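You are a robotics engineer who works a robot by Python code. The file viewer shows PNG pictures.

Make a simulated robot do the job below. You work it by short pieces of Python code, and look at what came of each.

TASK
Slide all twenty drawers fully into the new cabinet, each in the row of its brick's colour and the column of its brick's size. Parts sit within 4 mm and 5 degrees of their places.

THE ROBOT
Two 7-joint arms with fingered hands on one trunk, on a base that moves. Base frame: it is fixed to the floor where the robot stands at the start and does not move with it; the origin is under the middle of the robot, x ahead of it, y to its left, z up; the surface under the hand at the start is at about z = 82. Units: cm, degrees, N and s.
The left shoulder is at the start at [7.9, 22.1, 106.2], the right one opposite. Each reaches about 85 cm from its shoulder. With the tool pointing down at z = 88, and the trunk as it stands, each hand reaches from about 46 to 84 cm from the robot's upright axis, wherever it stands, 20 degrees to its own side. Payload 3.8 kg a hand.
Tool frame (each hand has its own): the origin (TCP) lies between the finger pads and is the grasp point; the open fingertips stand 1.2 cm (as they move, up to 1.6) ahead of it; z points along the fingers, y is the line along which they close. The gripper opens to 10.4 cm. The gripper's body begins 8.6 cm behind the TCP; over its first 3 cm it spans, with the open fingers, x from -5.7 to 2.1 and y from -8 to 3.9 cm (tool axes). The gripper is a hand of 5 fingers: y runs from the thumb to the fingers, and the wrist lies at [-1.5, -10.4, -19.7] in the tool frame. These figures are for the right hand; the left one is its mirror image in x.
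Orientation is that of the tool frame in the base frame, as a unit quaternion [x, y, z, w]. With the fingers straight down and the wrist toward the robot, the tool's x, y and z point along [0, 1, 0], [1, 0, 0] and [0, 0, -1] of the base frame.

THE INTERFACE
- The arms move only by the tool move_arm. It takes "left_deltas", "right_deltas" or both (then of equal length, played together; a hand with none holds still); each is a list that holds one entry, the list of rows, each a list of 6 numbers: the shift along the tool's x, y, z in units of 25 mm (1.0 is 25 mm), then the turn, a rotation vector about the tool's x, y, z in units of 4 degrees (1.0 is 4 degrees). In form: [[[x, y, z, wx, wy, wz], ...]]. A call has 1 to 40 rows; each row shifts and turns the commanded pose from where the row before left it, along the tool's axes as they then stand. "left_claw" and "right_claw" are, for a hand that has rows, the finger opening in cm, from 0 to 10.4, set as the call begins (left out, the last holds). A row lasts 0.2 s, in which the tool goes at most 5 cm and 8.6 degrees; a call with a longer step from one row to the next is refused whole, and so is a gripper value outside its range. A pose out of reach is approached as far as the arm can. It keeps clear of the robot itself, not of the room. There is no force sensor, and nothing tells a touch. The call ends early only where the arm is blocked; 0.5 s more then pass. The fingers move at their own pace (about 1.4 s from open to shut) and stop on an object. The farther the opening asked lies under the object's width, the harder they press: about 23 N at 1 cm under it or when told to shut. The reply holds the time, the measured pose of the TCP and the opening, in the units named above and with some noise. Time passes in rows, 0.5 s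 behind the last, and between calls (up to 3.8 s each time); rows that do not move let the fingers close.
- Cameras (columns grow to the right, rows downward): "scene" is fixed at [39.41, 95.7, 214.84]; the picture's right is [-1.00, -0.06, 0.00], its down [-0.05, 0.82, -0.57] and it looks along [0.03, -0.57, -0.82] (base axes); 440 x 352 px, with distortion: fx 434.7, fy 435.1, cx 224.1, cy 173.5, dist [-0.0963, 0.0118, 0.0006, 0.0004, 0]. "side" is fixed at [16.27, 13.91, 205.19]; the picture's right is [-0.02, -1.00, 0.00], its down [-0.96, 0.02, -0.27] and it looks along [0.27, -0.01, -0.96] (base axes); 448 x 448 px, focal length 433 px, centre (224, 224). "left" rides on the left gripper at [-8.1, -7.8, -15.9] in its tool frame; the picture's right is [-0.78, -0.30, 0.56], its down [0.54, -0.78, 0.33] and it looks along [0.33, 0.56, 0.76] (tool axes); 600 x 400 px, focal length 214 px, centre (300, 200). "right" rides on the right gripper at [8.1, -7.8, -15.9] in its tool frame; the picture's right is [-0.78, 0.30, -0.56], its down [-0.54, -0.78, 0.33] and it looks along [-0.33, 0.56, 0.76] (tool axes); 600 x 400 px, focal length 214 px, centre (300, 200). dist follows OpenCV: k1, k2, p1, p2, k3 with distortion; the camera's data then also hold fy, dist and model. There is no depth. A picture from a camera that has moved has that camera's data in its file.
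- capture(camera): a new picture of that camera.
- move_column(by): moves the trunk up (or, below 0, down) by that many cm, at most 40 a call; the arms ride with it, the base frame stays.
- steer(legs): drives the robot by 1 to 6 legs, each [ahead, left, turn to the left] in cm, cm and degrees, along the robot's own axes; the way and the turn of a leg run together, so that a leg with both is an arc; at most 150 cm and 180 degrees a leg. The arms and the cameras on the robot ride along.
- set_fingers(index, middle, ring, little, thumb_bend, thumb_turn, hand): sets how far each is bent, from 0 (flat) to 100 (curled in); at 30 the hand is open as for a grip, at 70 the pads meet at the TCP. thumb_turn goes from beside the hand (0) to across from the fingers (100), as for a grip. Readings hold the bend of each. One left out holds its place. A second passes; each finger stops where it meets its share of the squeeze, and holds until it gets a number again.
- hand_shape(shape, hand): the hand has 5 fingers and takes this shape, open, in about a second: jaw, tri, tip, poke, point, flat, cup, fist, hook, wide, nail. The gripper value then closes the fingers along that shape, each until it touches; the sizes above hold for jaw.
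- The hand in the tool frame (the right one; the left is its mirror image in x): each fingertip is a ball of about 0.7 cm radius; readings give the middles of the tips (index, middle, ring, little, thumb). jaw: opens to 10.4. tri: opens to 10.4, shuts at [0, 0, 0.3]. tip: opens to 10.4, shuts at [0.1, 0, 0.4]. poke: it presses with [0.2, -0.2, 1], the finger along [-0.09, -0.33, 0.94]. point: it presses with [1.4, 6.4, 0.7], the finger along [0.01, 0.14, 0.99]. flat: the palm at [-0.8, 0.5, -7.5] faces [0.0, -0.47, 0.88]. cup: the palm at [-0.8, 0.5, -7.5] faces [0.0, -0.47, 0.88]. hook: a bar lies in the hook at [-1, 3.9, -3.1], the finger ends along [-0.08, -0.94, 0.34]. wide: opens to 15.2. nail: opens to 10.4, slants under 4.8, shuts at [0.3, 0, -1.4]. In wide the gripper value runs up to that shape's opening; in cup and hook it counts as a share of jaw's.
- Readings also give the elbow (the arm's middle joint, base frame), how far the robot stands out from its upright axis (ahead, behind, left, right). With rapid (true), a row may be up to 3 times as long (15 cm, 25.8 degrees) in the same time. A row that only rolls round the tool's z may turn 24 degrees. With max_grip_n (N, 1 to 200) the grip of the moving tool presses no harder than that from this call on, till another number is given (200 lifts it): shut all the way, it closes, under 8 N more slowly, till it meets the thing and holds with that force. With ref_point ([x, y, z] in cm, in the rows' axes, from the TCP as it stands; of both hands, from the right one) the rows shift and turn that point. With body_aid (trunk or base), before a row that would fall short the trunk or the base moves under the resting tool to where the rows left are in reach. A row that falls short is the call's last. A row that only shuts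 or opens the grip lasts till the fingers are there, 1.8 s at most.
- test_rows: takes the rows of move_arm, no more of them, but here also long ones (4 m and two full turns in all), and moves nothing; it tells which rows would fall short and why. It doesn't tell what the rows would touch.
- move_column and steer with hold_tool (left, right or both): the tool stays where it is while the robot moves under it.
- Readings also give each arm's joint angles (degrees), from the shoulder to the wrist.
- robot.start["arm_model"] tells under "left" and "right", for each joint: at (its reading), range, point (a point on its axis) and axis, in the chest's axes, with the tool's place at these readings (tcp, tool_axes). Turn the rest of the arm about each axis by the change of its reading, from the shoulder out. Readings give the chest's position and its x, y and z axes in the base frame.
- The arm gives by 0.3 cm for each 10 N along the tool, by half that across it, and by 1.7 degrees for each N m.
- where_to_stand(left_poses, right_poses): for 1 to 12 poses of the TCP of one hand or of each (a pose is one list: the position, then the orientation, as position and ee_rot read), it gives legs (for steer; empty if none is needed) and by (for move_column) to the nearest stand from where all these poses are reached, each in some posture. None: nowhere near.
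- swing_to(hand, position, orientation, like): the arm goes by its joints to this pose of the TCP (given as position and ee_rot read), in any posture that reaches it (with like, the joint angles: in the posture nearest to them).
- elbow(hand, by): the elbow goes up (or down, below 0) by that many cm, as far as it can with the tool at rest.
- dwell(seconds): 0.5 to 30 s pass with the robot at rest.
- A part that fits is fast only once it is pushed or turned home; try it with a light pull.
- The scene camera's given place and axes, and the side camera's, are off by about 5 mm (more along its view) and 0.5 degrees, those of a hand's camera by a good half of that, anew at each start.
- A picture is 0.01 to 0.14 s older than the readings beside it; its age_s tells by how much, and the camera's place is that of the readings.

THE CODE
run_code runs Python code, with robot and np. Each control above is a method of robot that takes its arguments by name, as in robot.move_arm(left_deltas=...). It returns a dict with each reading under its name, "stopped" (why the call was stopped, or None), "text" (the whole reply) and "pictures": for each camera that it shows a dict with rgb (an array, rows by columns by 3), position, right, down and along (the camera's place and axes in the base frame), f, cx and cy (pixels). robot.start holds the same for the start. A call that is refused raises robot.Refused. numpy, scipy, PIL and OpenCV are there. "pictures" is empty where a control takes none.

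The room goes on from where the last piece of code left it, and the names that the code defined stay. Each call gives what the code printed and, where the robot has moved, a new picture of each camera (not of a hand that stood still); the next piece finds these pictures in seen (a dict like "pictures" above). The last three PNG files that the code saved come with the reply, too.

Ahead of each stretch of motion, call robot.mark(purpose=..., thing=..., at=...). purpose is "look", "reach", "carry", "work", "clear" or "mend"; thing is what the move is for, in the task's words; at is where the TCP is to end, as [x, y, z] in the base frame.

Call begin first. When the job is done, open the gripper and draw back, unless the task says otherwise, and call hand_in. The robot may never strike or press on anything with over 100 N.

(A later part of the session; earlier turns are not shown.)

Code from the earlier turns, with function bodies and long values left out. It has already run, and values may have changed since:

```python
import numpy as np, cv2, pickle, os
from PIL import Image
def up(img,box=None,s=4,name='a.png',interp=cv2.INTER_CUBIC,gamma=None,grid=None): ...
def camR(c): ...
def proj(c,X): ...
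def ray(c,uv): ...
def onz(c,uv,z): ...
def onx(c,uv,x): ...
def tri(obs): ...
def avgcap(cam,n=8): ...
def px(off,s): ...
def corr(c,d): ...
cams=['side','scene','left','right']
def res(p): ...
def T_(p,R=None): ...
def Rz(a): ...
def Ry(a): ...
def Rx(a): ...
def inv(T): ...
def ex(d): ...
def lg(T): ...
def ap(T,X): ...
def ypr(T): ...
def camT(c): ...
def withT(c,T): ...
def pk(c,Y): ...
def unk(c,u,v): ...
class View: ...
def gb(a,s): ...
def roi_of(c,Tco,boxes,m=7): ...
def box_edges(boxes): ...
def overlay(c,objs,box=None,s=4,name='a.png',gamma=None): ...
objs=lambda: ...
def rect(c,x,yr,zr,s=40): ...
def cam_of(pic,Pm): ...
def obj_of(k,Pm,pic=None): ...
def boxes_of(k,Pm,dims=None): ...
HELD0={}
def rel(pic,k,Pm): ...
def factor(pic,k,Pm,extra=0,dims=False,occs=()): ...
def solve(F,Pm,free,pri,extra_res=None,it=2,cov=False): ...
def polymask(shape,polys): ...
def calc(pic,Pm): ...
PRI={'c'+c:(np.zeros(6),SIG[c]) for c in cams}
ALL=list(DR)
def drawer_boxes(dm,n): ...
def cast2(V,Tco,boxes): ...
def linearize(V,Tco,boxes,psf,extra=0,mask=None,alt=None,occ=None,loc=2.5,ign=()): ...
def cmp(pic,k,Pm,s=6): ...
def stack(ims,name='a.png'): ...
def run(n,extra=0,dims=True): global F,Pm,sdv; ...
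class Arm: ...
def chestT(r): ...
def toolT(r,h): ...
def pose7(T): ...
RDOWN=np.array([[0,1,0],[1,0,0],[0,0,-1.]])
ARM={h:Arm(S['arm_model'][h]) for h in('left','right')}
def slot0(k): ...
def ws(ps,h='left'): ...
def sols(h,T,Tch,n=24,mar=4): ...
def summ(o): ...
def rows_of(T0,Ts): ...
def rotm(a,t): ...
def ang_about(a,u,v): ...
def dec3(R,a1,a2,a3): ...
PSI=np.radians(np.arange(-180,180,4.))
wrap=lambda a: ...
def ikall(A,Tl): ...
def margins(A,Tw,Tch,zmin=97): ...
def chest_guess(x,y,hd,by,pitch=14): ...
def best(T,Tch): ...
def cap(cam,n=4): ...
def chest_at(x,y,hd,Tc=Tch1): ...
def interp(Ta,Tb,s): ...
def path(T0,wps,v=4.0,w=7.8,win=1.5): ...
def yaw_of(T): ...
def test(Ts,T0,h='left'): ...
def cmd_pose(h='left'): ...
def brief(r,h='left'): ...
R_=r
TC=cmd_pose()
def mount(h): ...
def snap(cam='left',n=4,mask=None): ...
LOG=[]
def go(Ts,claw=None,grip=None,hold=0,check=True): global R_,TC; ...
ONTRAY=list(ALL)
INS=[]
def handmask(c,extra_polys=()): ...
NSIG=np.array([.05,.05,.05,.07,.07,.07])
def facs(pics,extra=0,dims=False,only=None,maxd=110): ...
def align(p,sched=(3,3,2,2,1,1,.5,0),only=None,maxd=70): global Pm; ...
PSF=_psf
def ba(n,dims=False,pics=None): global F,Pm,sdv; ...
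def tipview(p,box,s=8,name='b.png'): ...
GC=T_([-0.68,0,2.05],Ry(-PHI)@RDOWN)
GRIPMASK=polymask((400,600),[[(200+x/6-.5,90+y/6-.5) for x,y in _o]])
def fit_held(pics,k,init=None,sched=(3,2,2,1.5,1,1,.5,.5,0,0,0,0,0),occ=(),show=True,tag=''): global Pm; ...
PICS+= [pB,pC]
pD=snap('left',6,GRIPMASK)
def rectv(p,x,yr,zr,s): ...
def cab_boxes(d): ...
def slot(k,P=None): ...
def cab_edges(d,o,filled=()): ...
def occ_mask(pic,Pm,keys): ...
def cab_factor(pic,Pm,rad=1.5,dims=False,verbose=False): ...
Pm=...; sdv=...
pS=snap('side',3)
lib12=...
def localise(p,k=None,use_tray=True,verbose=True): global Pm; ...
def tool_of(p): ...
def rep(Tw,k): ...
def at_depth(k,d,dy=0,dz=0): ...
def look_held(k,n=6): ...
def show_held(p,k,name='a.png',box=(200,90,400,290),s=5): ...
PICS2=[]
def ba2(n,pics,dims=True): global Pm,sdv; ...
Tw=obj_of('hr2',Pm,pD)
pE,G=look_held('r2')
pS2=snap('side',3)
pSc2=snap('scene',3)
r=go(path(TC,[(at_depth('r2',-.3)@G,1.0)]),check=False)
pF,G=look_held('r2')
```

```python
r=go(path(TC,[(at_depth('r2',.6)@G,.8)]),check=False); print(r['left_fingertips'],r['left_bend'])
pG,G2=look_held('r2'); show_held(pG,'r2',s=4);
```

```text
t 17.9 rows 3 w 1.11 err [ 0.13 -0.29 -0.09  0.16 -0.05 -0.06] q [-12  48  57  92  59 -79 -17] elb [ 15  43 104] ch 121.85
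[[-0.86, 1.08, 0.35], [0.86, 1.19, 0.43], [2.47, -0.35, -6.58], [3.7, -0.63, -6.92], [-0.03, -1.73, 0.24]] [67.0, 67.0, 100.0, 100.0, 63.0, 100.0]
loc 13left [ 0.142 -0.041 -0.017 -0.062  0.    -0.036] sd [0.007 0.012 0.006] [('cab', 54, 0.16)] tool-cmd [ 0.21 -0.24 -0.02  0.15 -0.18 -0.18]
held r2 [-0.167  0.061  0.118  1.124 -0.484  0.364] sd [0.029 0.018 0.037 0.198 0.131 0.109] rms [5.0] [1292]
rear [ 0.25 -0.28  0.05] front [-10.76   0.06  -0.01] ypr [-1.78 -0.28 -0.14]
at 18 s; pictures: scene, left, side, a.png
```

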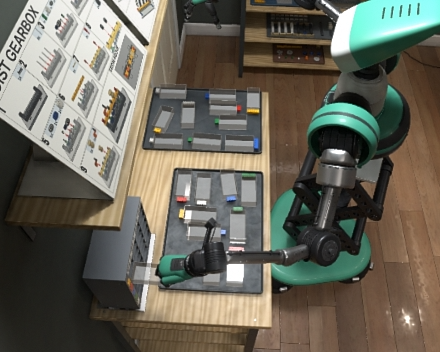

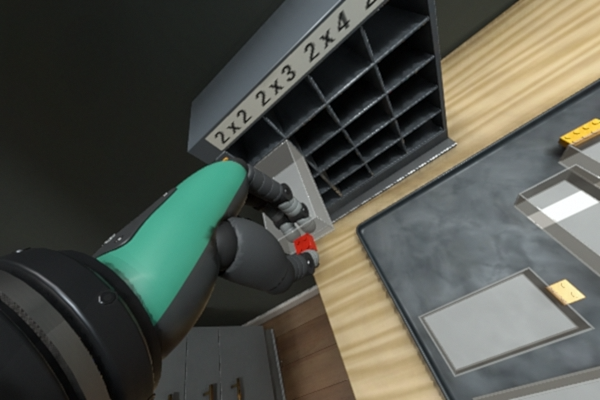

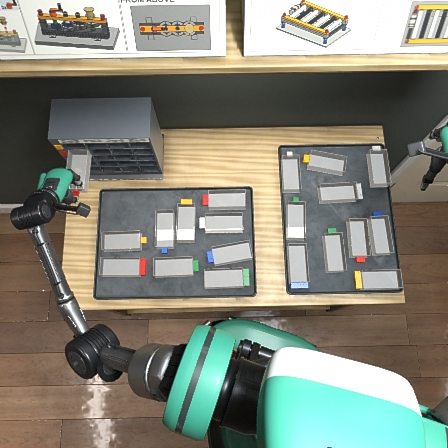

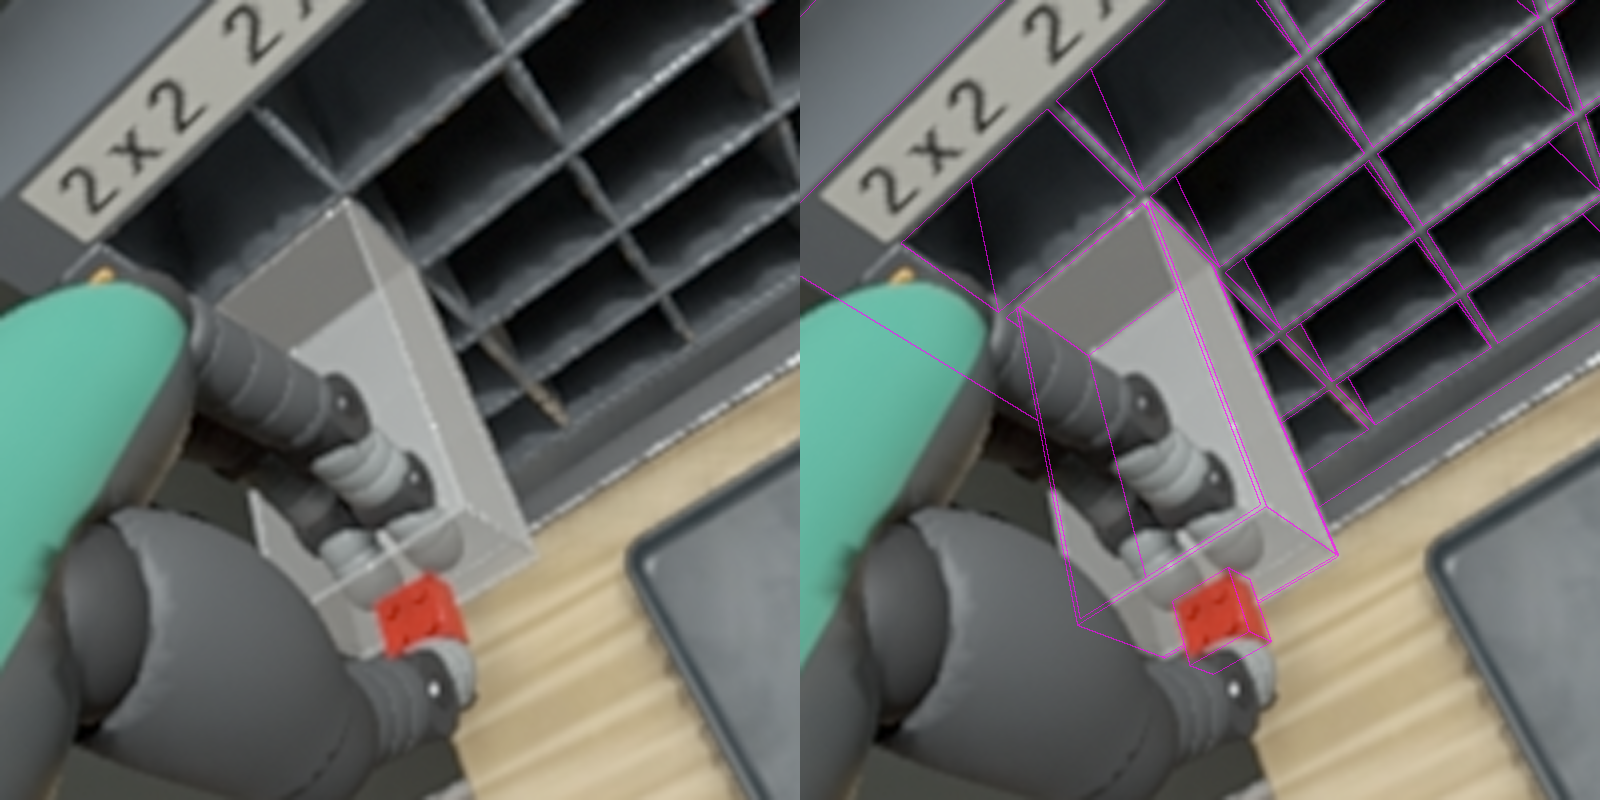

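```python
robot.mark(purpose='mend',thing='drawer with the red 2x2 brick',at=pose7(at_depth('r2',-.1)@G)[:3])
Th=HELD0['hr2']@ex(Pm['hr2']); err=inv(pF['cmd'])@tool_of(pF)
Gn=inv(Th)@inv(err)
r=go(path(TC,[(at_depth('r2',-.15)@G,.8),(at_depth('r2',-.1)@Gn,.8)],win=1),check=False); print(r['left_fingertips'],r['left_bend'])
pH,G=look_held('r2'); show_held(pH,'r2',s=4);
```

```text
t 18.8 rows 3 w 1.1 err [ 0.07  0.05 -0.07 -0.27  0.07  0.02] q [-13  47  58  95  58 -79 -14] elb [ 14  43 104] ch 121.82
[[-0.88, 1.05, 0.42], [0.86, 1.19, 0.43], [2.47, -0.35, -6.58], [3.7, -0.63, -6.92], [-0.03, -1.73, 0.24]] [66.0, 67.0, 100.0, 100.0, 63.0, 100.0]
loc 14left [ 0.049  0.021  0.021 -0.018  0.055  0.07 ] sd [0.007 0.012 0.006] [('cab', 54, 0.17)] tool-cmd [ 0.11 -0.01 -0.07 -0.22 -0.02 -0.01]
held r2 [-0.06   0.09  -0.016  0.963 -0.938  0.481] sd [0.04  0.021 0.052 0.22  0.16  0.119] rms [6.2] [1501]
rear [-0.06 -0.03  0.09] front [-11.07  -0.04  -0.07] ypr [ 0.04 -0.82 -0.18]
at 19 s; pictures: scene, left, side, a.png
```

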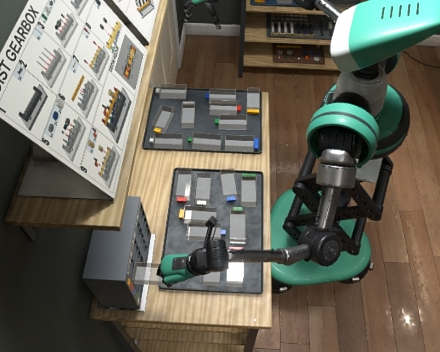

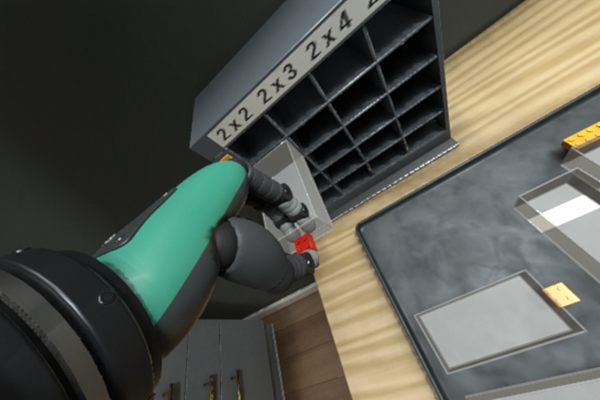

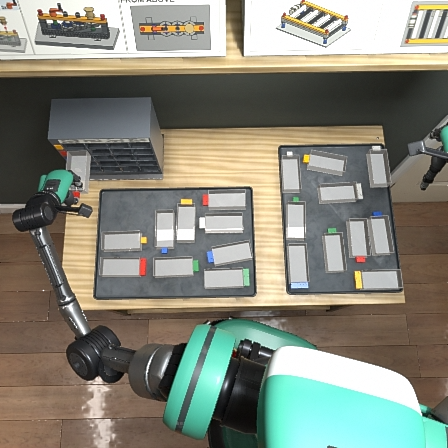

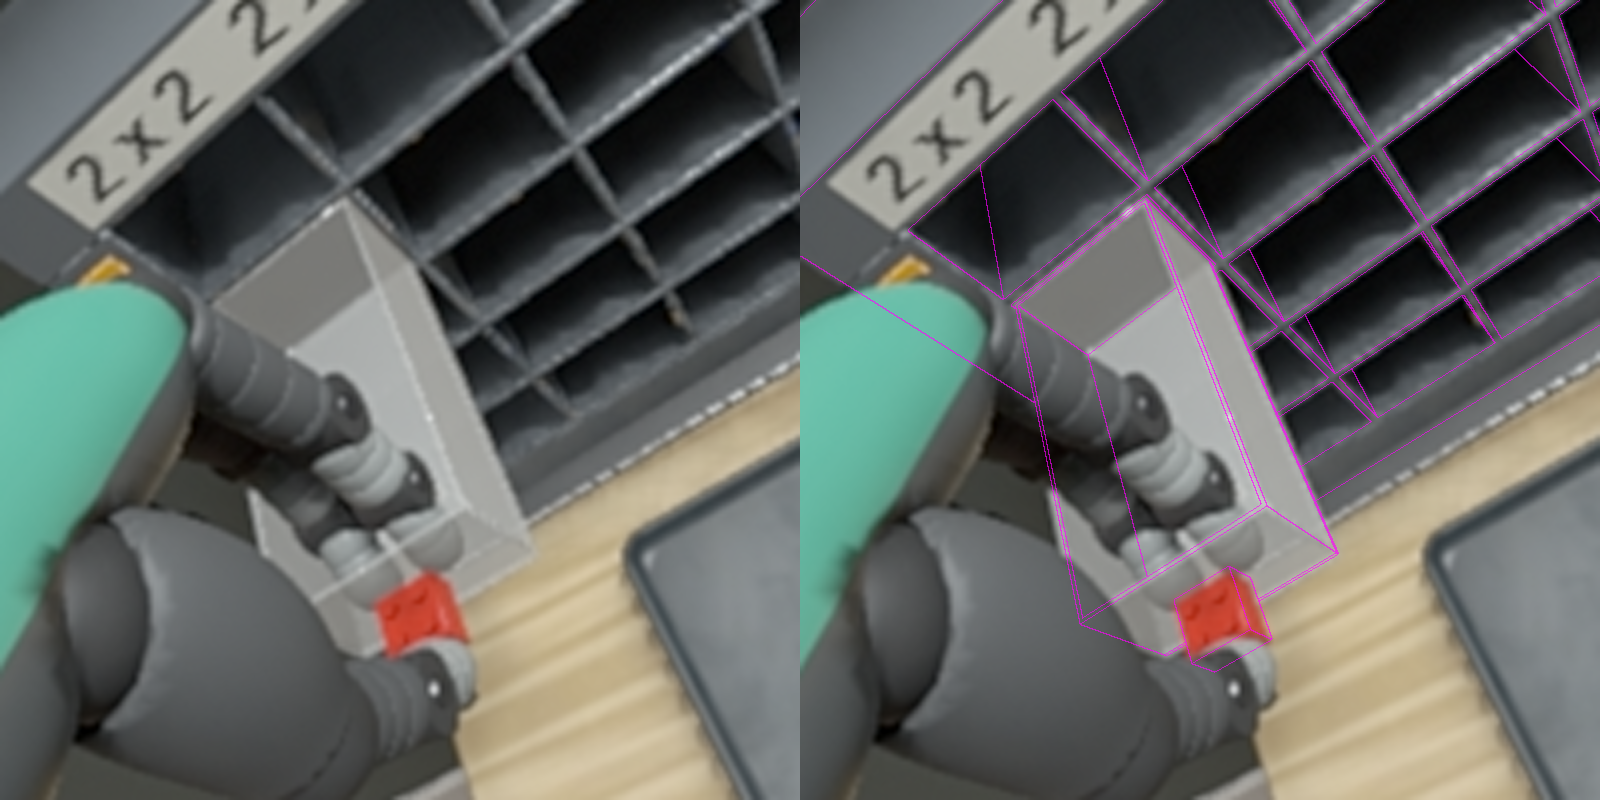

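```python
robot.mark(purpose='carry',thing='drawer with the red 2x2 brick',at=pose7(at_depth('r2',6.3)@G)[:3])
r=go(path(TC,[(at_depth('r2',0,.03)@G,.3),(at_depth('r2',.6,.03)@G,.8)],win=1),check=False); print(r['left_fingertips'],r['left_bend'])
pI,G2=look_held('r2'); show_held(pI,'r2',s=4);
```

```text
t 19.7 rows 3 w 1.1 err [0.08 0.04 0.03 0.04 0.22 0.07] q [-13  49  57  93  58 -78 -13] elb [ 15  44 105] ch 121.81
[[-0.88, 1.05, 0.42], [0.86, 1.19, 0.43], [2.47, -0.35, -6.58], [3.7, -0.63, -6.92], [-0.03, -1.73, 0.24]] [66.0, 67.0, 100.0, 100.0, 63.0, 100.0]
loc 15left [-0.011  0.029 -0.131 -0.075 -0.036 -0.051] sd [0.007 0.013 0.006] [('cab', 54, 0.16)] tool-cmd [ 0.15  0.01 -0.05 -0.01  0.2  -0.03]
held r2 [-0.153  0.056  0.103  0.965 -0.836  0.441] sd [0.031 0.019 0.039 0.199 0.135 0.112] rms [5.3] [1294]
rear [0.53 0.04 0.04] front [-10.48   0.04   0.1 ] ypr [-0.    0.31  0.23]
at 20 s; pictures: scene, left, side, a.png
```

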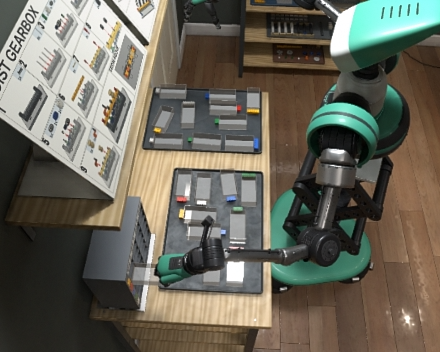

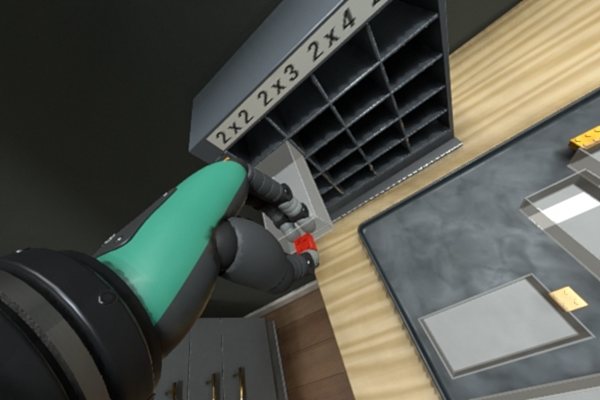

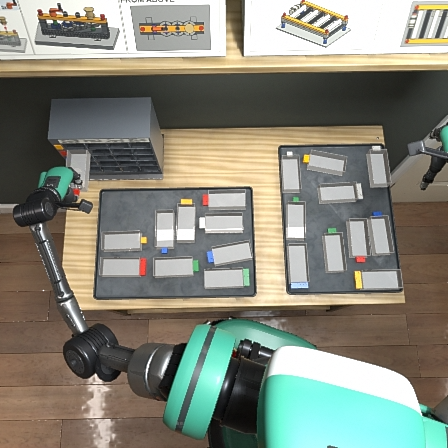

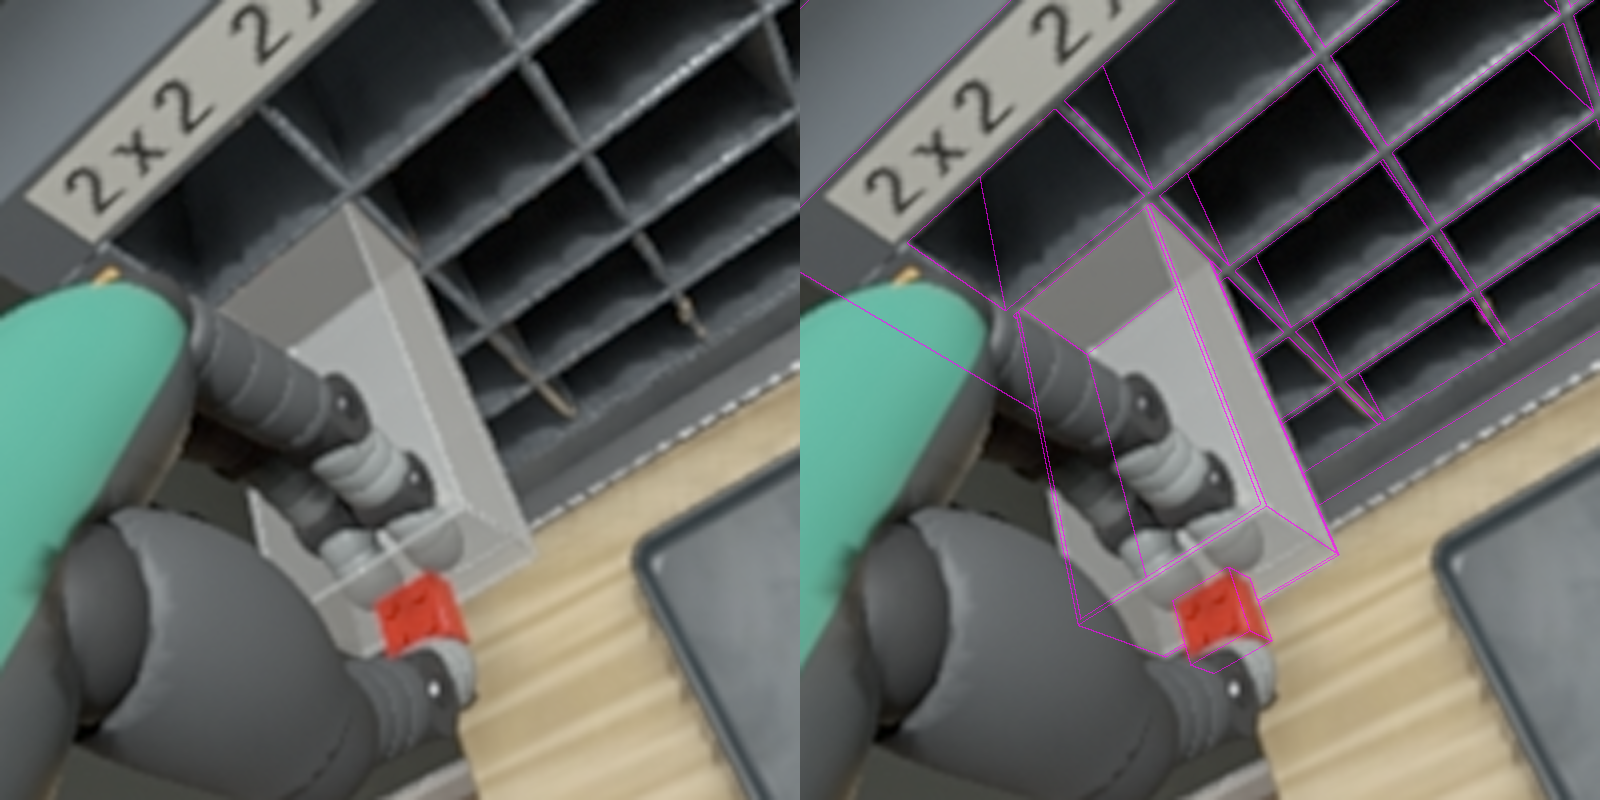

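```python
lib13=r'''
OPEN=3.0; TIP=np.array([0,2.15,.42]); RT_=.68
def push_pose(k,front,dz=0,phi=20):
    """fingertips' backs on the brick when the drawer's front is at x=front (slot frame)"""
    R=Ry(-phi)@RDOWN; c=np.array([front-Pm['dm'][6]-RT_,0,1.65+dz]); return slot(k)@T_(c-R@TIP,R)
'''
open('lib13.py','w').write(lib13); exec(lib13)
G=G2
r=go(path(TC,[(at_depth('r2',6.5,0,-.05)@G,1.8)]),check=False)
pJ,_=look_held('r2')
robot.mark(purpose='clear',thing='drawer with the red 2x2 brick',at=pose7(push_pose('r2',-5.1))[:3])
r=go([TC],claw=OPEN,check=False); print(r['left_fingertips'],r['left_bend'])
pK=snap('left',4,GRIPMASK)
a=T_([0,0,2.9])@TC; b=push_pose('r2',-5.1,2.4); c=push_pose('r2',-5.1)
print(ypr(TC)[:3],b[:3,3],c[:3,3])
Ts=path(TC,[(a,2.5),(b,3),(c,2.5)],win=1.2); print(np.array([ap(inv(slot('r2'))@T,TIP) for T in Ts]))
r=go(Ts); print(r['left_fingertips'])
pL=snap('left',4,handmask(pK['c']))
Image.fromarray(np.hstack([up(p['c']['rgb'],(200,90,400,310),3,None,gamma=.7) for p in(pJ,pK,pL)])).save('a.png')
```

```text
t 21.3 rows 5 w 1.17 err [ 0.11 -0.01  0.11 -0.06 -0.13 -0.01] q [ -4  58  43  80  60 -72 -13] elb [ 19  44 108] ch 121.81
loc 16left [ 0.031  0.013 -0.077 -0.031 -0.067  0.07 ] sd [0.008 0.014 0.011] [('cab', 49, 0.15)] tool-cmd [ 0.16  0.04 -0.01 -0.14 -0.14 -0.02]
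held r2 [-0.138  0.032  0.159  1.071 -0.694 -0.058] sd [0.03  0.019 0.036 0.245 0.493 0.289] rms [4.9] [829]
rear [ 6.55 -0.13 -0.03] front [-4.45 -0.02 -0.03] ypr [-0.54  0.01 -0.23]
  t 23.0 rows 1 w 2.79 err [ 0.1  -0.02  0.12 -0.06 -0.13 -0.01] q [ -4  58  43  80  60 -72 -13] elb [ 19  44 108] ch 121.81
[[-0.89, 2.19, 0.47], [0.88, 2.19, 0.36], [2.51, -0.62, -5.58], [3.61, -0.83, -6.39], [0.03, -2.29, 0.3]] [58.0, 58.0, 96.0, 97.0, 59.0, 100.0]
[60.894 51.516 99.158] [ 56.367  51.66  100.866] [56.367 51.66  98.466]
[[-2.845 -0.196  2.638]
 [-3.187 -0.18   4.334]
 [-4.87  -0.106  4.373]
 [-6.732 -0.027  4.048]
 [-7.381  0.     2.55 ]
 [-7.381 -0.     1.65 ]]
  t 25.3 rows 6 w 2.96 err [ 0.04  0.09 -0.01  0.46  0.07  0.2 ] q [-12  38  59  98  58 -64 -21] elb [ 13  40 100] ch 121.81
[[-0.91, 2.21, 0.36], [0.88, 2.19, 0.36], [2.5, -0.65, -5.51], [3.6, -0.84, -6.25], [0.03, -2.29, 0.3]]
at 25 s; pictures: scene, left, side, a.png
```

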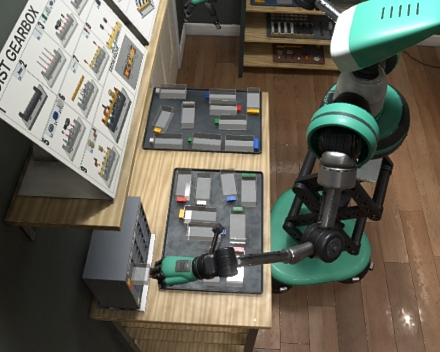

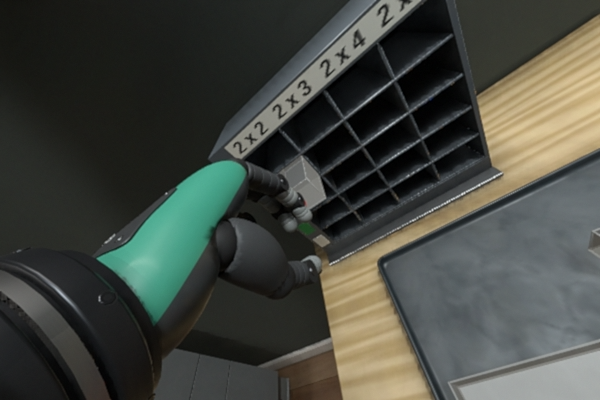

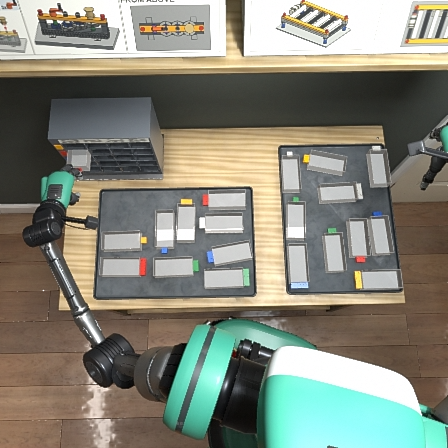

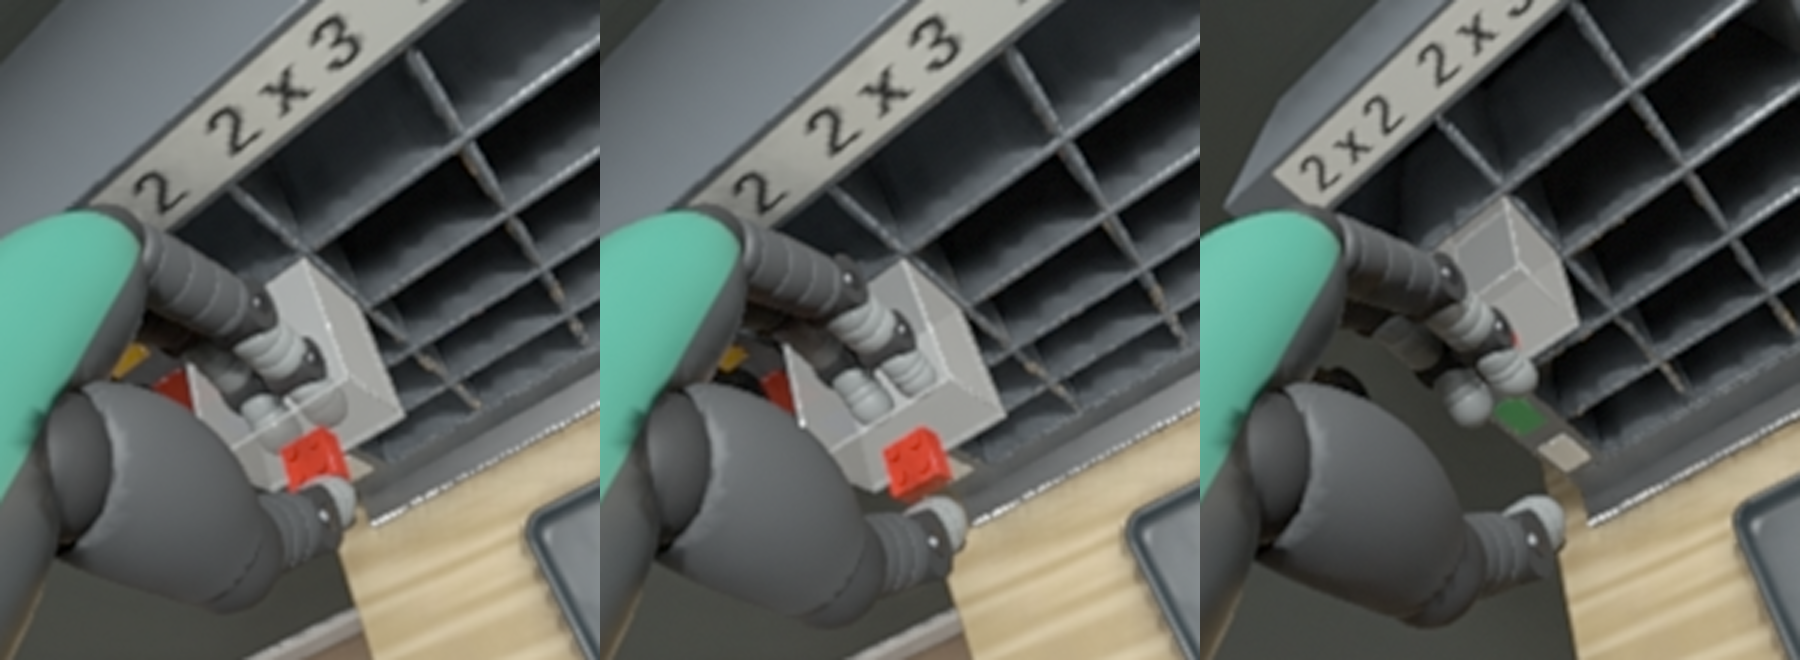

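```python
lib14=r'''
def fit_slot(pics,k,x0=0.,sched=(2,1,1,.5,0,0,0,0),sig=(.5,.1,.05,.3,.5,.5)):
    """pose of a drawer that sits in its slot, in the slot's frame"""
    global Pm
    hk='h'+k+'s'; out=[]; Pm[hk]=np.zeros(6); ref=slot(k)@T_([x0,0,0])
    for e in sched:
        F=[]
        for p in pics:
            q=dict(p)
            if 'tool' not in q: q['tool']=np.eye(4)
            key=hk+p['id']; HELD0[key]=inv(tool_of(q))@ref; Pm[key]=Pm[hk]
            f=factor(q,key,Pm,e,False,['cab'])
            if f: F.append(f)
        if not F: return None
        A=sum(f['H'] for f in F)+np.diag(1/np.square(sig)); b=sum(f['g'] for f in F)-Pm[hk]/np.square(sig); Pm[hk]=Pm[hk]+np.linalg.solve(A,b)
    for p in pics: Pm.pop(hk+p['id'])
    v=Pm[hk]+[x0,0,0,0,0,0]; print('in slot',k,np.round(v,2),'sd',np.round(np.sqrt(np.diag(np.linalg.inv(A)))[:3],2),[f['n'] for f in F]); return slot(k)@ex(v)
'''
open('lib14.py','w').write(lib14); exec(lib14)
localise(pL); fit_slot([pL],'r2',-4.5)
robot.mark(purpose='work',thing='drawer with the red 2x2 brick',at=pose7(push_pose('r2',.15))[:3])
r=go(path(TC,[(push_pose('r2',-.6),2.),(push_pose('r2',.15),.8)]),check=False); print(r['left_fingertips'],r['left_bend'])
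INS.append('r2'); pM=snap('left',5,handmask(pK['c'])); localise(pM)
print('finger contact x',ap(inv(slot('r2'))@tool_of(pM),pM['tips'][:2])+[RT_+1.6,0,0])
pS3=snap('side',3); pSc3=snap('scene',3)
Tw=fit_slot([pM,pS3,pSc3],'r2',.1); pM['Tw']=Tw; show_held(pM,'r2',box=(220,130,350,260),s=6);
```

```text
loc 18left [ 0.075  0.11  -0.003 -0.037 -0.066 -0.023] sd [0.01  0.015 0.01 ] [('cab', 61, 0.17)] tool-cmd [0.17 0.13 0.   0.33 0.12 0.11]
in slot r2 [-4.45 -0.02  0.01 -0.16  0.27  0.14] sd [0.06 0.02 0.05] [431]
  t 26.8 rows 5 w 2.72 err [ 0.03 -0.08 -0.   -0.11  0.16  0.13] q [ -5  44  51  88  56 -60 -21] elb [ 16  41 102] ch 121.82
[[-0.79, 1.91, 0.45], [0.85, 1.97, 0.42], [2.5, -0.65, -5.51], [3.6, -0.84, -6.25], [0.03, -2.29, 0.3]] [61.0, 60.0, 95.0, 96.0, 59.0, 100.0]
loc 19left [ 0.134 -0.045 -0.06   0.019 -0.012 -0.018] sd [0.009 0.014 0.011] [('cab', 57, 0.13)] tool-cmd [ 0.09 -0.   -0.06 -0.19  0.14  0.1 ]
finger contact x [[-0.091 -0.701  1.601]
 [-0.044  0.939  1.655]]
in slot r2 [-0.03  0.02  0.02 -0.03  0.05 -0.03] sd [0.05 0.04 0.04] [148, 159, 87]
at 27 s; pictures: scene, left, side, a.png
```

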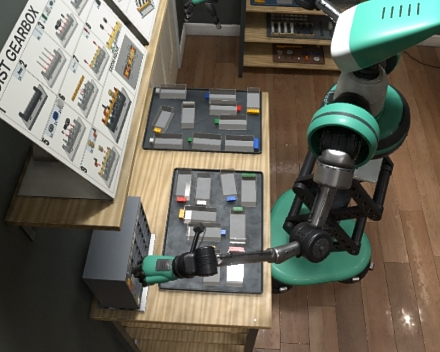

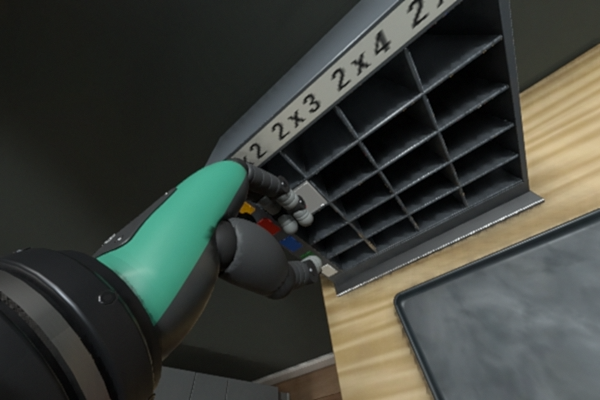

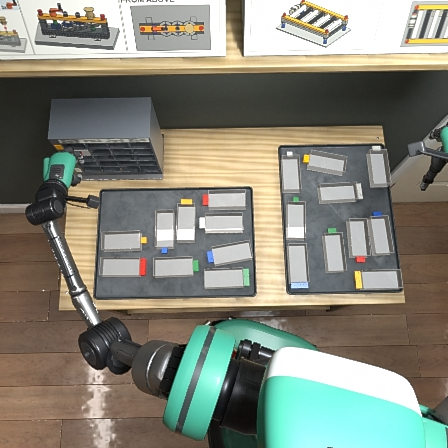

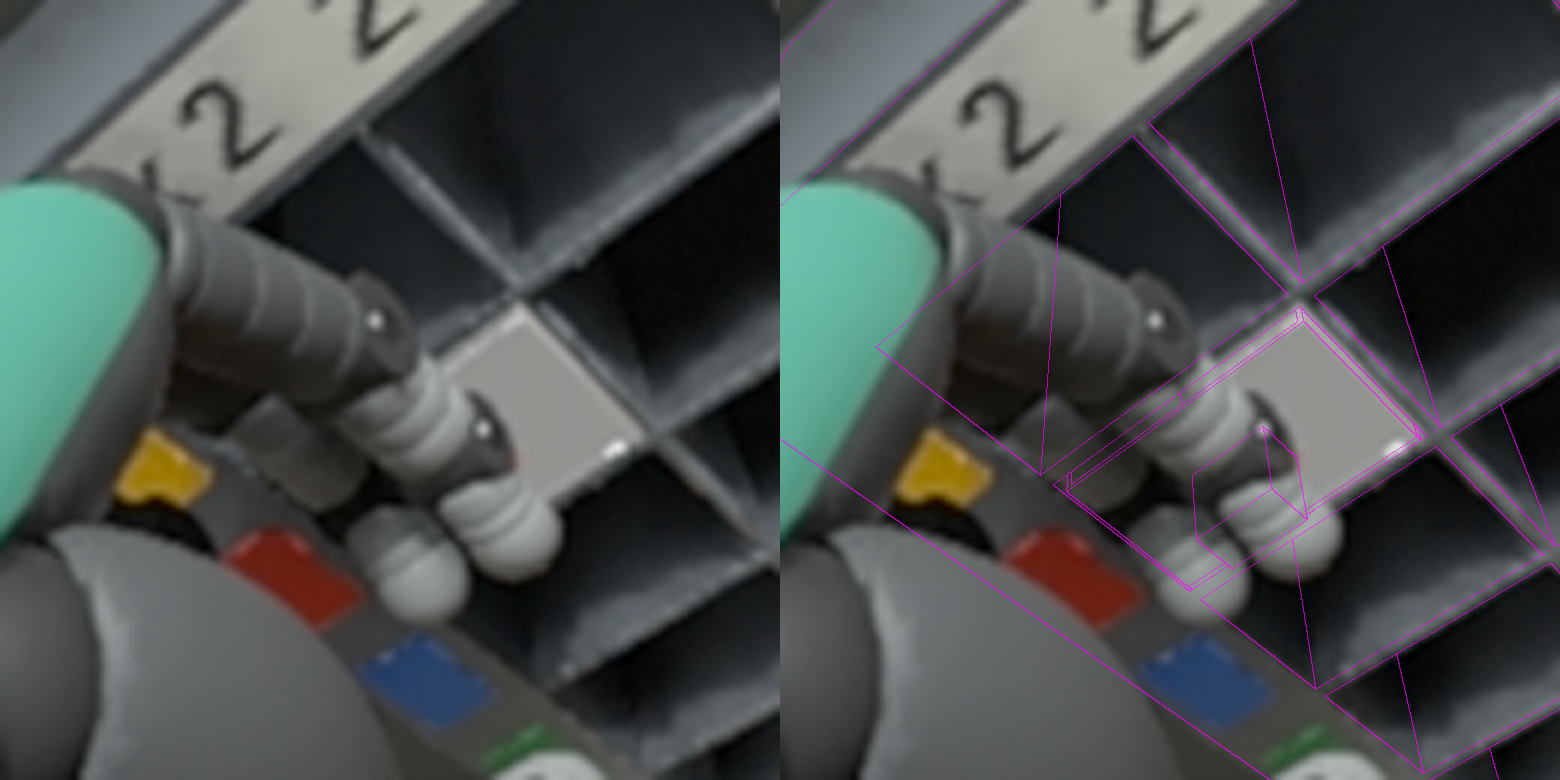

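```python
cD=calc(pD,Pm); Ti=inv(tool_of(pD))
def on_tool_x(uv,x):
    o,d=ray(cD,uv); o=ap(Ti,o); d=Ti[:3,:3]@d; return o+d*(x-o[0])/d[0]
print('thumb IP',ap(Ti,tri([(cD,(308.6,262)),(calc(pS,Pm),(74.5,208.3))])[0]),on_tool_x((308.6,262),-.95))
print('DIP',on_tool_x((303.2,208.4),-1.65),'PIP',on_tool_x((284.6,189.6),-1.8),'MCP',on_tool_x((245,168),-1.6),'thumb MCP',on_tool_x((275,275),-1.2),on_tool_x((272,285),0))
lib15=r'''
def hand_spheres(w,shape='tip'):
    ty=w/2+.7; th=-(w/2+.8); S_=[]
    for x in((-.1,) if shape=='tip' else(-.9,.9)):
        S_+=[(x,ty,.42,.72),(x,ty+.35,-.6,.75),(x-.15,ty+.7,-1.5,.85),(x-.2,ty*.8+1.4,-2.7,.9),(x-.3,ty*.6+2.0,-3.9,.95),(x-.4,ty*.3+2.6,-6,1.)]
    S_+=[(x,3.0,-7.8,1.3) for x in(-1.1,.8,2.7,4.4)]+[(2.8,2.0,-3.0,1.),(4.4,1.8,-3.9,1.),(2.6,0,-3.3,.9),(4,0,-4.2,.9),(1.,2.,-2.6,1.),(1,0,-3,.9)]
    S_+=[(0,th,.25,.85),(0,th-.7,-.6,.9),(0,th-1.3,-1.5,1.),(0,th*.7-2.7,-3.2,1.15),(0,-5.3,-5.2,1.6),(-.2,-5.2,-9.3,2.6),(1.7,0,-10,4.),(1.7,-4,-13.5,4.),(1.5,-7.2,-15.5,4.2),(1.5,-10.4,-19.7,4.8),(-8.1,-7.8,-16.5,2.6),(-4.5,-7.8,-16,1.5)]
    return np.array(S_)
def sd_box(P,lo,hi):
    lo=np.array(lo);hi=np.array(hi); q=np.abs(P-(lo+hi)/2)-(hi-lo)/2; return np.linalg.norm(np.maximum(q,0),axis=-1)+np.minimum(q.max(-1),0)
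def clear(Ts,w,held=None,shape='tip',skip=(),target=None):
    Sp=hand_spheres(w,shape)
    if held is not None:
        L,W,H=Pm['dm'][:3]; Q=np.array([(x,y,z) for x in np.linspace(0,L,8) for y in(-W/2,0,W/2) for z in(0,H)]+[(-1.6,y,1.17) for y in(-2.4,2.4)])
        Sp=np.vstack([Sp,np.c_[ap(held,Q),np.zeros(len(Q))]])
    Td=[interp(a,b,s) for a,b in zip(Ts[:-1],Ts[1:]) for s in(0,.33,.67)]+[Ts[-1]]
    P=np.array([ap(T,Sp[:,:3]) for T in Td]); r=Sp[:,3]; out={}
    ob={'cab':(obj_of('cab',Pm),[((0,-11.9,-15),(11.7,13.8,10.2),0),((-1.7,-12,-15),(0,14.5,-14),0)]),'wall':(np.eye(4),[((80.5,-200,0),(200,200,250),0),((57.5,-200,141),(90,200,200),0)])}
    for k in ONTRAY: ob[k]=(obj_of(k,Pm),boxes_of(k,Pm))
    for k in INS: ob['in'+k]=(slot(k),boxes_of(k,Pm)[5:])
    for k,(T,B) in ob.items():
        if k in skip: continue
        Q=ap(inv(T),P); d=np.min([sd_box(Q,lo,hi) for lo,hi,_ in B],0)-r; i=np.unravel_index(d.argmin(),d.shape); out[k]=(round(float(d.min()),2),int(i[0]//3),int(i[1]))
    return dict(sorted(out.items(),key=lambda x:x[1][0])[:4])
'''
open('lib15.py','w').write(lib15); exec(lib15)
for k in ONTRAY:
    g=obj_of(k,Pm)@GC; print(k,clear([T_([0,0,4])@g,g],3.0,skip=[k]))
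```

```text
thumb IP [-0.86  -2.624 -1.909] [-0.95  -2.676 -2.07 ]
DIP [-1.65   2.107 -1.104] PIP [-1.8    2.964 -3.584] MCP [-1.6    3.038 -7.622] thumb MCP [-1.2   -4.068 -6.632] [ 0.    -4.071 -5.533]
r4 {'y4': (0.23, 1, 18), 'cab': (2.89, 0, 25), 'w4': (3.39, 1, 2), 'b2': (4.46, 1, 20)}
y4 {'cab': (-2.27, 0, 26), 'r4': (2.5, 1, 11), 'b2': (2.6, 1, 2), 'w4': (2.7, 1, 11)}
w4 {'y4': (-0.78, 0, 16), 'r4': (1.53, 1, 10), 'b2': (2.82, 1, 20), 'b4': (6.19, 1, 2)}
b4 {'g4': (-0.09, 1, 17), 'g6': (2.47, 1, 17), 'w4': (3.03, 1, 11), 'y4': (3.95, 1, 13)}
g4 {'g6': (0.2, 1, 18), 'b4': (0.24, 1, 17), 'b2': (5.49, 1, 2), 'y4': (6.29, 1, 2)}
b2 {'g4': (-0.72, 0, 16), 'y4': (2.29, 1, 2), 'y2': (2.71, 1, 11), 'r6': (3.55, 1, 13)}
y2 {'b2': (-0.98, 1, 18), 'r6': (1.89, 1, 11), 'g4': (3.44, 1, 13), 'y4': (3.56, 1, 20)}
r6 {'g4': (-0.72, 1, 18), 'b2': (3.4, 1, 18), 'y2': (3.99, 1, 2), 'y4': (7.47, 1, 20)}
w2 {'wall': (-7.55, 0, 25), 'y3': (2.11, 1, 11), 'w6': (8.83, 1, 11), 'g2': (10.3, 1, 2)}
y3 {'w2': (-0.96, 1, 18), 'wall': (1.91, 0, 25), 'w6': (7.04, 1, 2), 'g2': (12.1, 1, 16)}
g2 {'w2': (-0.9, 1, 17), 'w6': (3.23, 1, 11), 'y3': (5.56, 1, 20), 'wall': (7.28, 0, 25)}
g3 {'r3': (1.81, 1, 10), 'w6': (3.3, 1, 20), 'b3': (6.46, 1, 11), 'g2': (6.51, 1, 19)}
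b3 {'r3': (2.66, 1, 2), 'w6': (3.05, 1, 18), 'w3': (3.33, 1, 20), 'y3': (10.16, 1, 20)}
w3 {'wall': (-8.95, 0, 25), 'y3': (8.51, 1, 2), 'w6': (9.43, 1, 2), 'b3': (16.42, 1, 3)}
w6 {'w3': (0.74, 1, 18), 'r3': (4.09, 1, 11), 'b3': (4.5, 1, 13), 'y3': (4.84, 1, 2)}
r3 {'y6': (-0.79, 1, 18), 'g3': (1.7, 1, 10), 'b3': (2.96, 1, 2), 'b6': (10.31, 1, 11)}
y6 {'g3': (1.55, 1, 18), 'r3': (2.6, 1, 11), 'b3': (4.48, 1, 11), 'b6': (7.54, 1, 20)}
b6 {'g3': (7.11, 1, 2), 'g6': (9.44, 1, 11), 'g2': (9.61, 1, 3), 'b4': (9.95, 1, 11)}
g6 {'b4': (3.5, 1, 2), 'b6': (5.91, 1, 20), 'g4': (9.98, 1, 2), 'g2': (11.58, 1, 20)}
at 27 s; pictures: none, as the robot has not moved
```

```python
lib16=r'''
def rot_wps(Ta,Tb,dyaw,n=3):
    """poses between Ta and Tb that turn about the vertical by dyaw the chosen way round"""
    R0=Rz(dyaw)@Ta[:3,:3]; out=[]
    for i in range(1,n):
        s=i/n; R=Rz(dyaw*(s-1))@interp(T_([0,0,0],R0),T_([0,0,0],Tb[:3,:3]),s)[:3,:3]; out.append(T_(Ta[:3,3]*(1-s)+Tb[:3,3]*s,R))
    return out
def carry_path(g,k,G,gap=.5,lift=5.,dyaw=None,back=0,via=None):
    pi=at_depth(k,-gap)@G; a=T_([0,0,lift])@g; b=T_([-2.2-back,0,max(0,89.6-pi[2,3])])@pi
    if dyaw is None: dyaw=wrap(yaw_of(b)-yaw_of(a))
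    mids=rot_wps(a,b,dyaw,4)
    if via is not None:
        for m,s in zip(mids,(.75,1,.75)): m[:3,3]+=np.array(via)*s
    return path(g,[(a,3.)]+mids+[b,(T_([-1,0,0])@pi,2.5),(pi,1.5)])
def reach_path(T0,g,back=5.,dyaw=None,h=4.5,via=None,stop=4.5):
    a=T_([-back,0,1.])@T0 if back else T0; b=T_([0,0,h+1.5])@g
    if dyaw is None: dyaw=wrap(yaw_of(b)-yaw_of(a))
    mids=rot_wps(a,b,dyaw,4)
    if via is not None:
        for m,s in zip(mids,(.75,1,.75)): m[:3,3]+=np.array(via)*s
    return path(T0,([a] if back else [])+mids+[b,(T_([0,0,stop])@g,2.2)])
'''
open('lib16.py','w').write(lib16); exec(lib16)
k='g6'; g=obj_of(k,Pm)@GC
back=T_([-8,-1,0])@TC
T1=path(TC,[back]); T2=reach_path(back,g,0); T3=path(T2[-1],[g]); T4=carry_path(g,k,GC)
print(len(T1),len(T2),len(T4),test(T1+T2+T3,TC),'|',test(T1+T2+T3+T4+path(T4[-1],[at_depth(k,6.5)@GC]),TC))
print(clear([back],10.4),clear([back]+T2,10.4),clear([g]+T4,1.5,inv(GC),skip=[k]))
```

```text
4 15 16 left hand would fall short: row 11, 12, 13, 14, 15, 16, 17, 18 (row 11: joint 4 at its end (1 is at the shoulder); short by 3.9 cm and 7.0 degrees; another posture of the arm reaches the last pose; with body_aid the robot looks for a place from which the rows are in reach) | left hand would fall short: row 10, 11, 12, 13, 14, 15, 16, 17, 18, 19, 20, 21, 22, 23, 24, 25, 26 (row 10: joint 4 at its end (1 is at the shoulder); short by 3.9 cm and 7.0 degrees; another posture of the arm reaches the last pose; with body_aid the robot looks for a place from which the rows are in reach)
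{'inr2': (4.37, 0, 0), 'cab': (5.76, 0, 2), 'y2': (9.8, 0, 16), 'r6': (12.36, 0, 17)} {'g6': (3.39, 15, 0), 'inr2': (4.37, 0, 0), 'b4': (4.51, 15, 0), 'b6': (5.47, 15, 18)} {'cab': (0.5, 16, 70), 'b4': (1.07, 2, 58), 'g4': (1.56, 1, 70), 'y4': (2.21, 5, 64)}
at 27 s; pictures: scene, side
```

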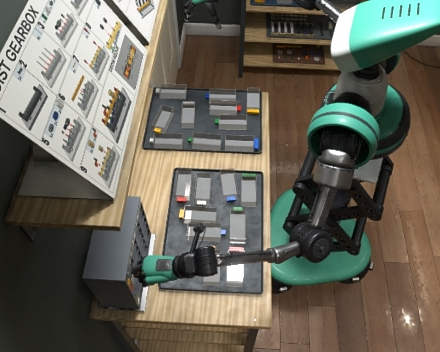

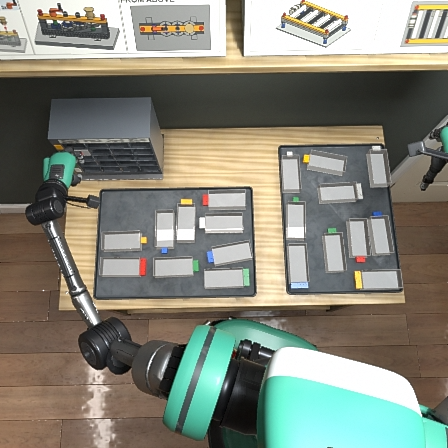

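```python
lib17=r'''
def fmap(Ts,Tch=None,zmin=95):
    Tch=chestT(R_) if Tch is None else Tch; A=ARM['left']; out=[margins(A,T,Tch,zmin) for T in Ts]
    return [o[0] for o in out],np.array([o[1] for o in out]),[o[2] for o in out]
def cur_state():
    Q,m,E=margins(ARM['left'],toolT(R_,'left'),chestT(R_)); d=np.abs(Q-R_['left_joint angles']).max(-1); return np.unravel_index(d.argmin(),d.shape)
def show_map(Ts,name='a.png',Tch=None):
    Q,M,E=fmap(Ts,Tch); im=np.hstack([np.pad(M[:,f],((0,0),(0,2)),constant_values=-99) for f in range(4)])
    rgb=np.stack([np.where(im<0,np.where(im<-90,255,90),0),np.clip(im*6+40,0,255)*(im>0),np.where(im<-90,255,0)],-1).astype(np.uint8)
    f,i=cur_state(); rgb[0,f*(len(PSI)+2)+i]=(255,255,0)
    o=cv2.resize(rgb,None,fx=4,fy=10,interpolation=cv2.INTER_NEAREST)
    if name: Image.fromarray(o).save(name)
    return o
'''
open('lib17.py','w').write(lib17); exec(lib17)
print(cur_state(),np.degrees(PSI[cur_state()[1]]))
ims=[]
for via in[(5,0,0),(9,-3,0)]:
    T2=reach_path(back,g,0,via=via); T4=carry_path(g,k,GC,via=(via[0]*.3,-3,0)); Ts=T1+T2+T3+T4
    print(via,test(T1+T2+T3,TC)[:200],'|',test(Ts,TC)[:200]); ims.append(show_map(Ts,None))
stack(ims)
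Q,m,E=margins(ARM['left'],g,chestT(R_))
for f in range(4):
    for i in np.where(m[f]>0)[0][::2]: print(f,np.degrees(PSI[i]).round(),Q[f,i].round(),E[i].round(),m[f,i].round())
```

```text
(np.int64(3), np.int64(53)) 32.0
(5, 0, 0) left hand would fall short: row 15, 16, 17, 18, 20, 21 (row 15: joint 1, 7 at its end (1 is at the shoulder); short by 0.7 cm and 1.0 degrees; another posture of the arm reaches the last pose; with bo | left hand would fall short: row 15, 16, 17, 18, 20, 21 (row 15: joint 1, 7 at its end (1 is at the shoulder); short by 0.7 cm and 1.0 degrees; another posture of the arm reaches the last pose; with bo
(9, -3, 0) left hand would fall short: row 17, 18, 19 (row 17: joint 6, 7 at its end (1 is at the shoulder); short by 3.6 cm and 6.0 degrees; another posture of the arm reaches the last pose; with body_aid the r | left hand would fall short: row 17, 18, 19 (row 17: joint 6, 7 at its end (1 is at the shoulder); short by 3.6 cm and 6.0 degrees; another posture of the arm reaches the last pose; with body_aid the r
2 92.0 [  78.   36. -106.  115. -102.  114.   17.] [ 38.  26. 114.] 1.0
2 100.0 [  86.   33. -114.  115.  -97.  108.   18.] [ 39.  24. 117.] 7.0
2 108.0 [  94.   30. -122.  115.  -92.  101.   19.] [ 39.  23. 120.] 14.0
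2 116.0 [ 100.   26. -129.  115.  -87.   95.   18.] [ 40.  21. 123.] 18.0
2 124.0 [ 106.   21. -135.  115.  -82.   89.   18.] [ 39.  19. 125.] 12.0
2 132.0 [ 111.   16. -140.  115.  -77.   82.   17.] [ 39.  16. 128.] 7.0
2 140.0 [ 115.   10. -145.  115.  -72.   76.   15.] [ 38.  14. 130.] 2.0
3 92.0 [  78.   36. -106.  115.   78. -114. -163.] [ 38.  26. 114.] 1.0
3 100.0 [  86.   33. -114.  115.   83. -108. -162.] [ 39.  24. 117.] 7.0
3 108.0 [  94.   30. -122.  115.   88. -101. -161.] [ 39.  23. 120.] 11.0
3 116.0 [ 100.   26. -129.  115.   93.  -95. -162.] [ 40.  21. 123.] 10.0
3 124.0 [ 106.   21. -135.  115.   98.  -89. -162.] [ 39.  19. 125.] 10.0
3 132.0 [ 111.   16. -140.  115.  103.  -82. -163.] [ 39.  16. 128.] 7.0
3 140.0 [ 115.   10. -145.  115.  108.  -76. -165.] [ 38.  14. 130.] 2.0
at 27 s; pictures: scene, side, a.png
```

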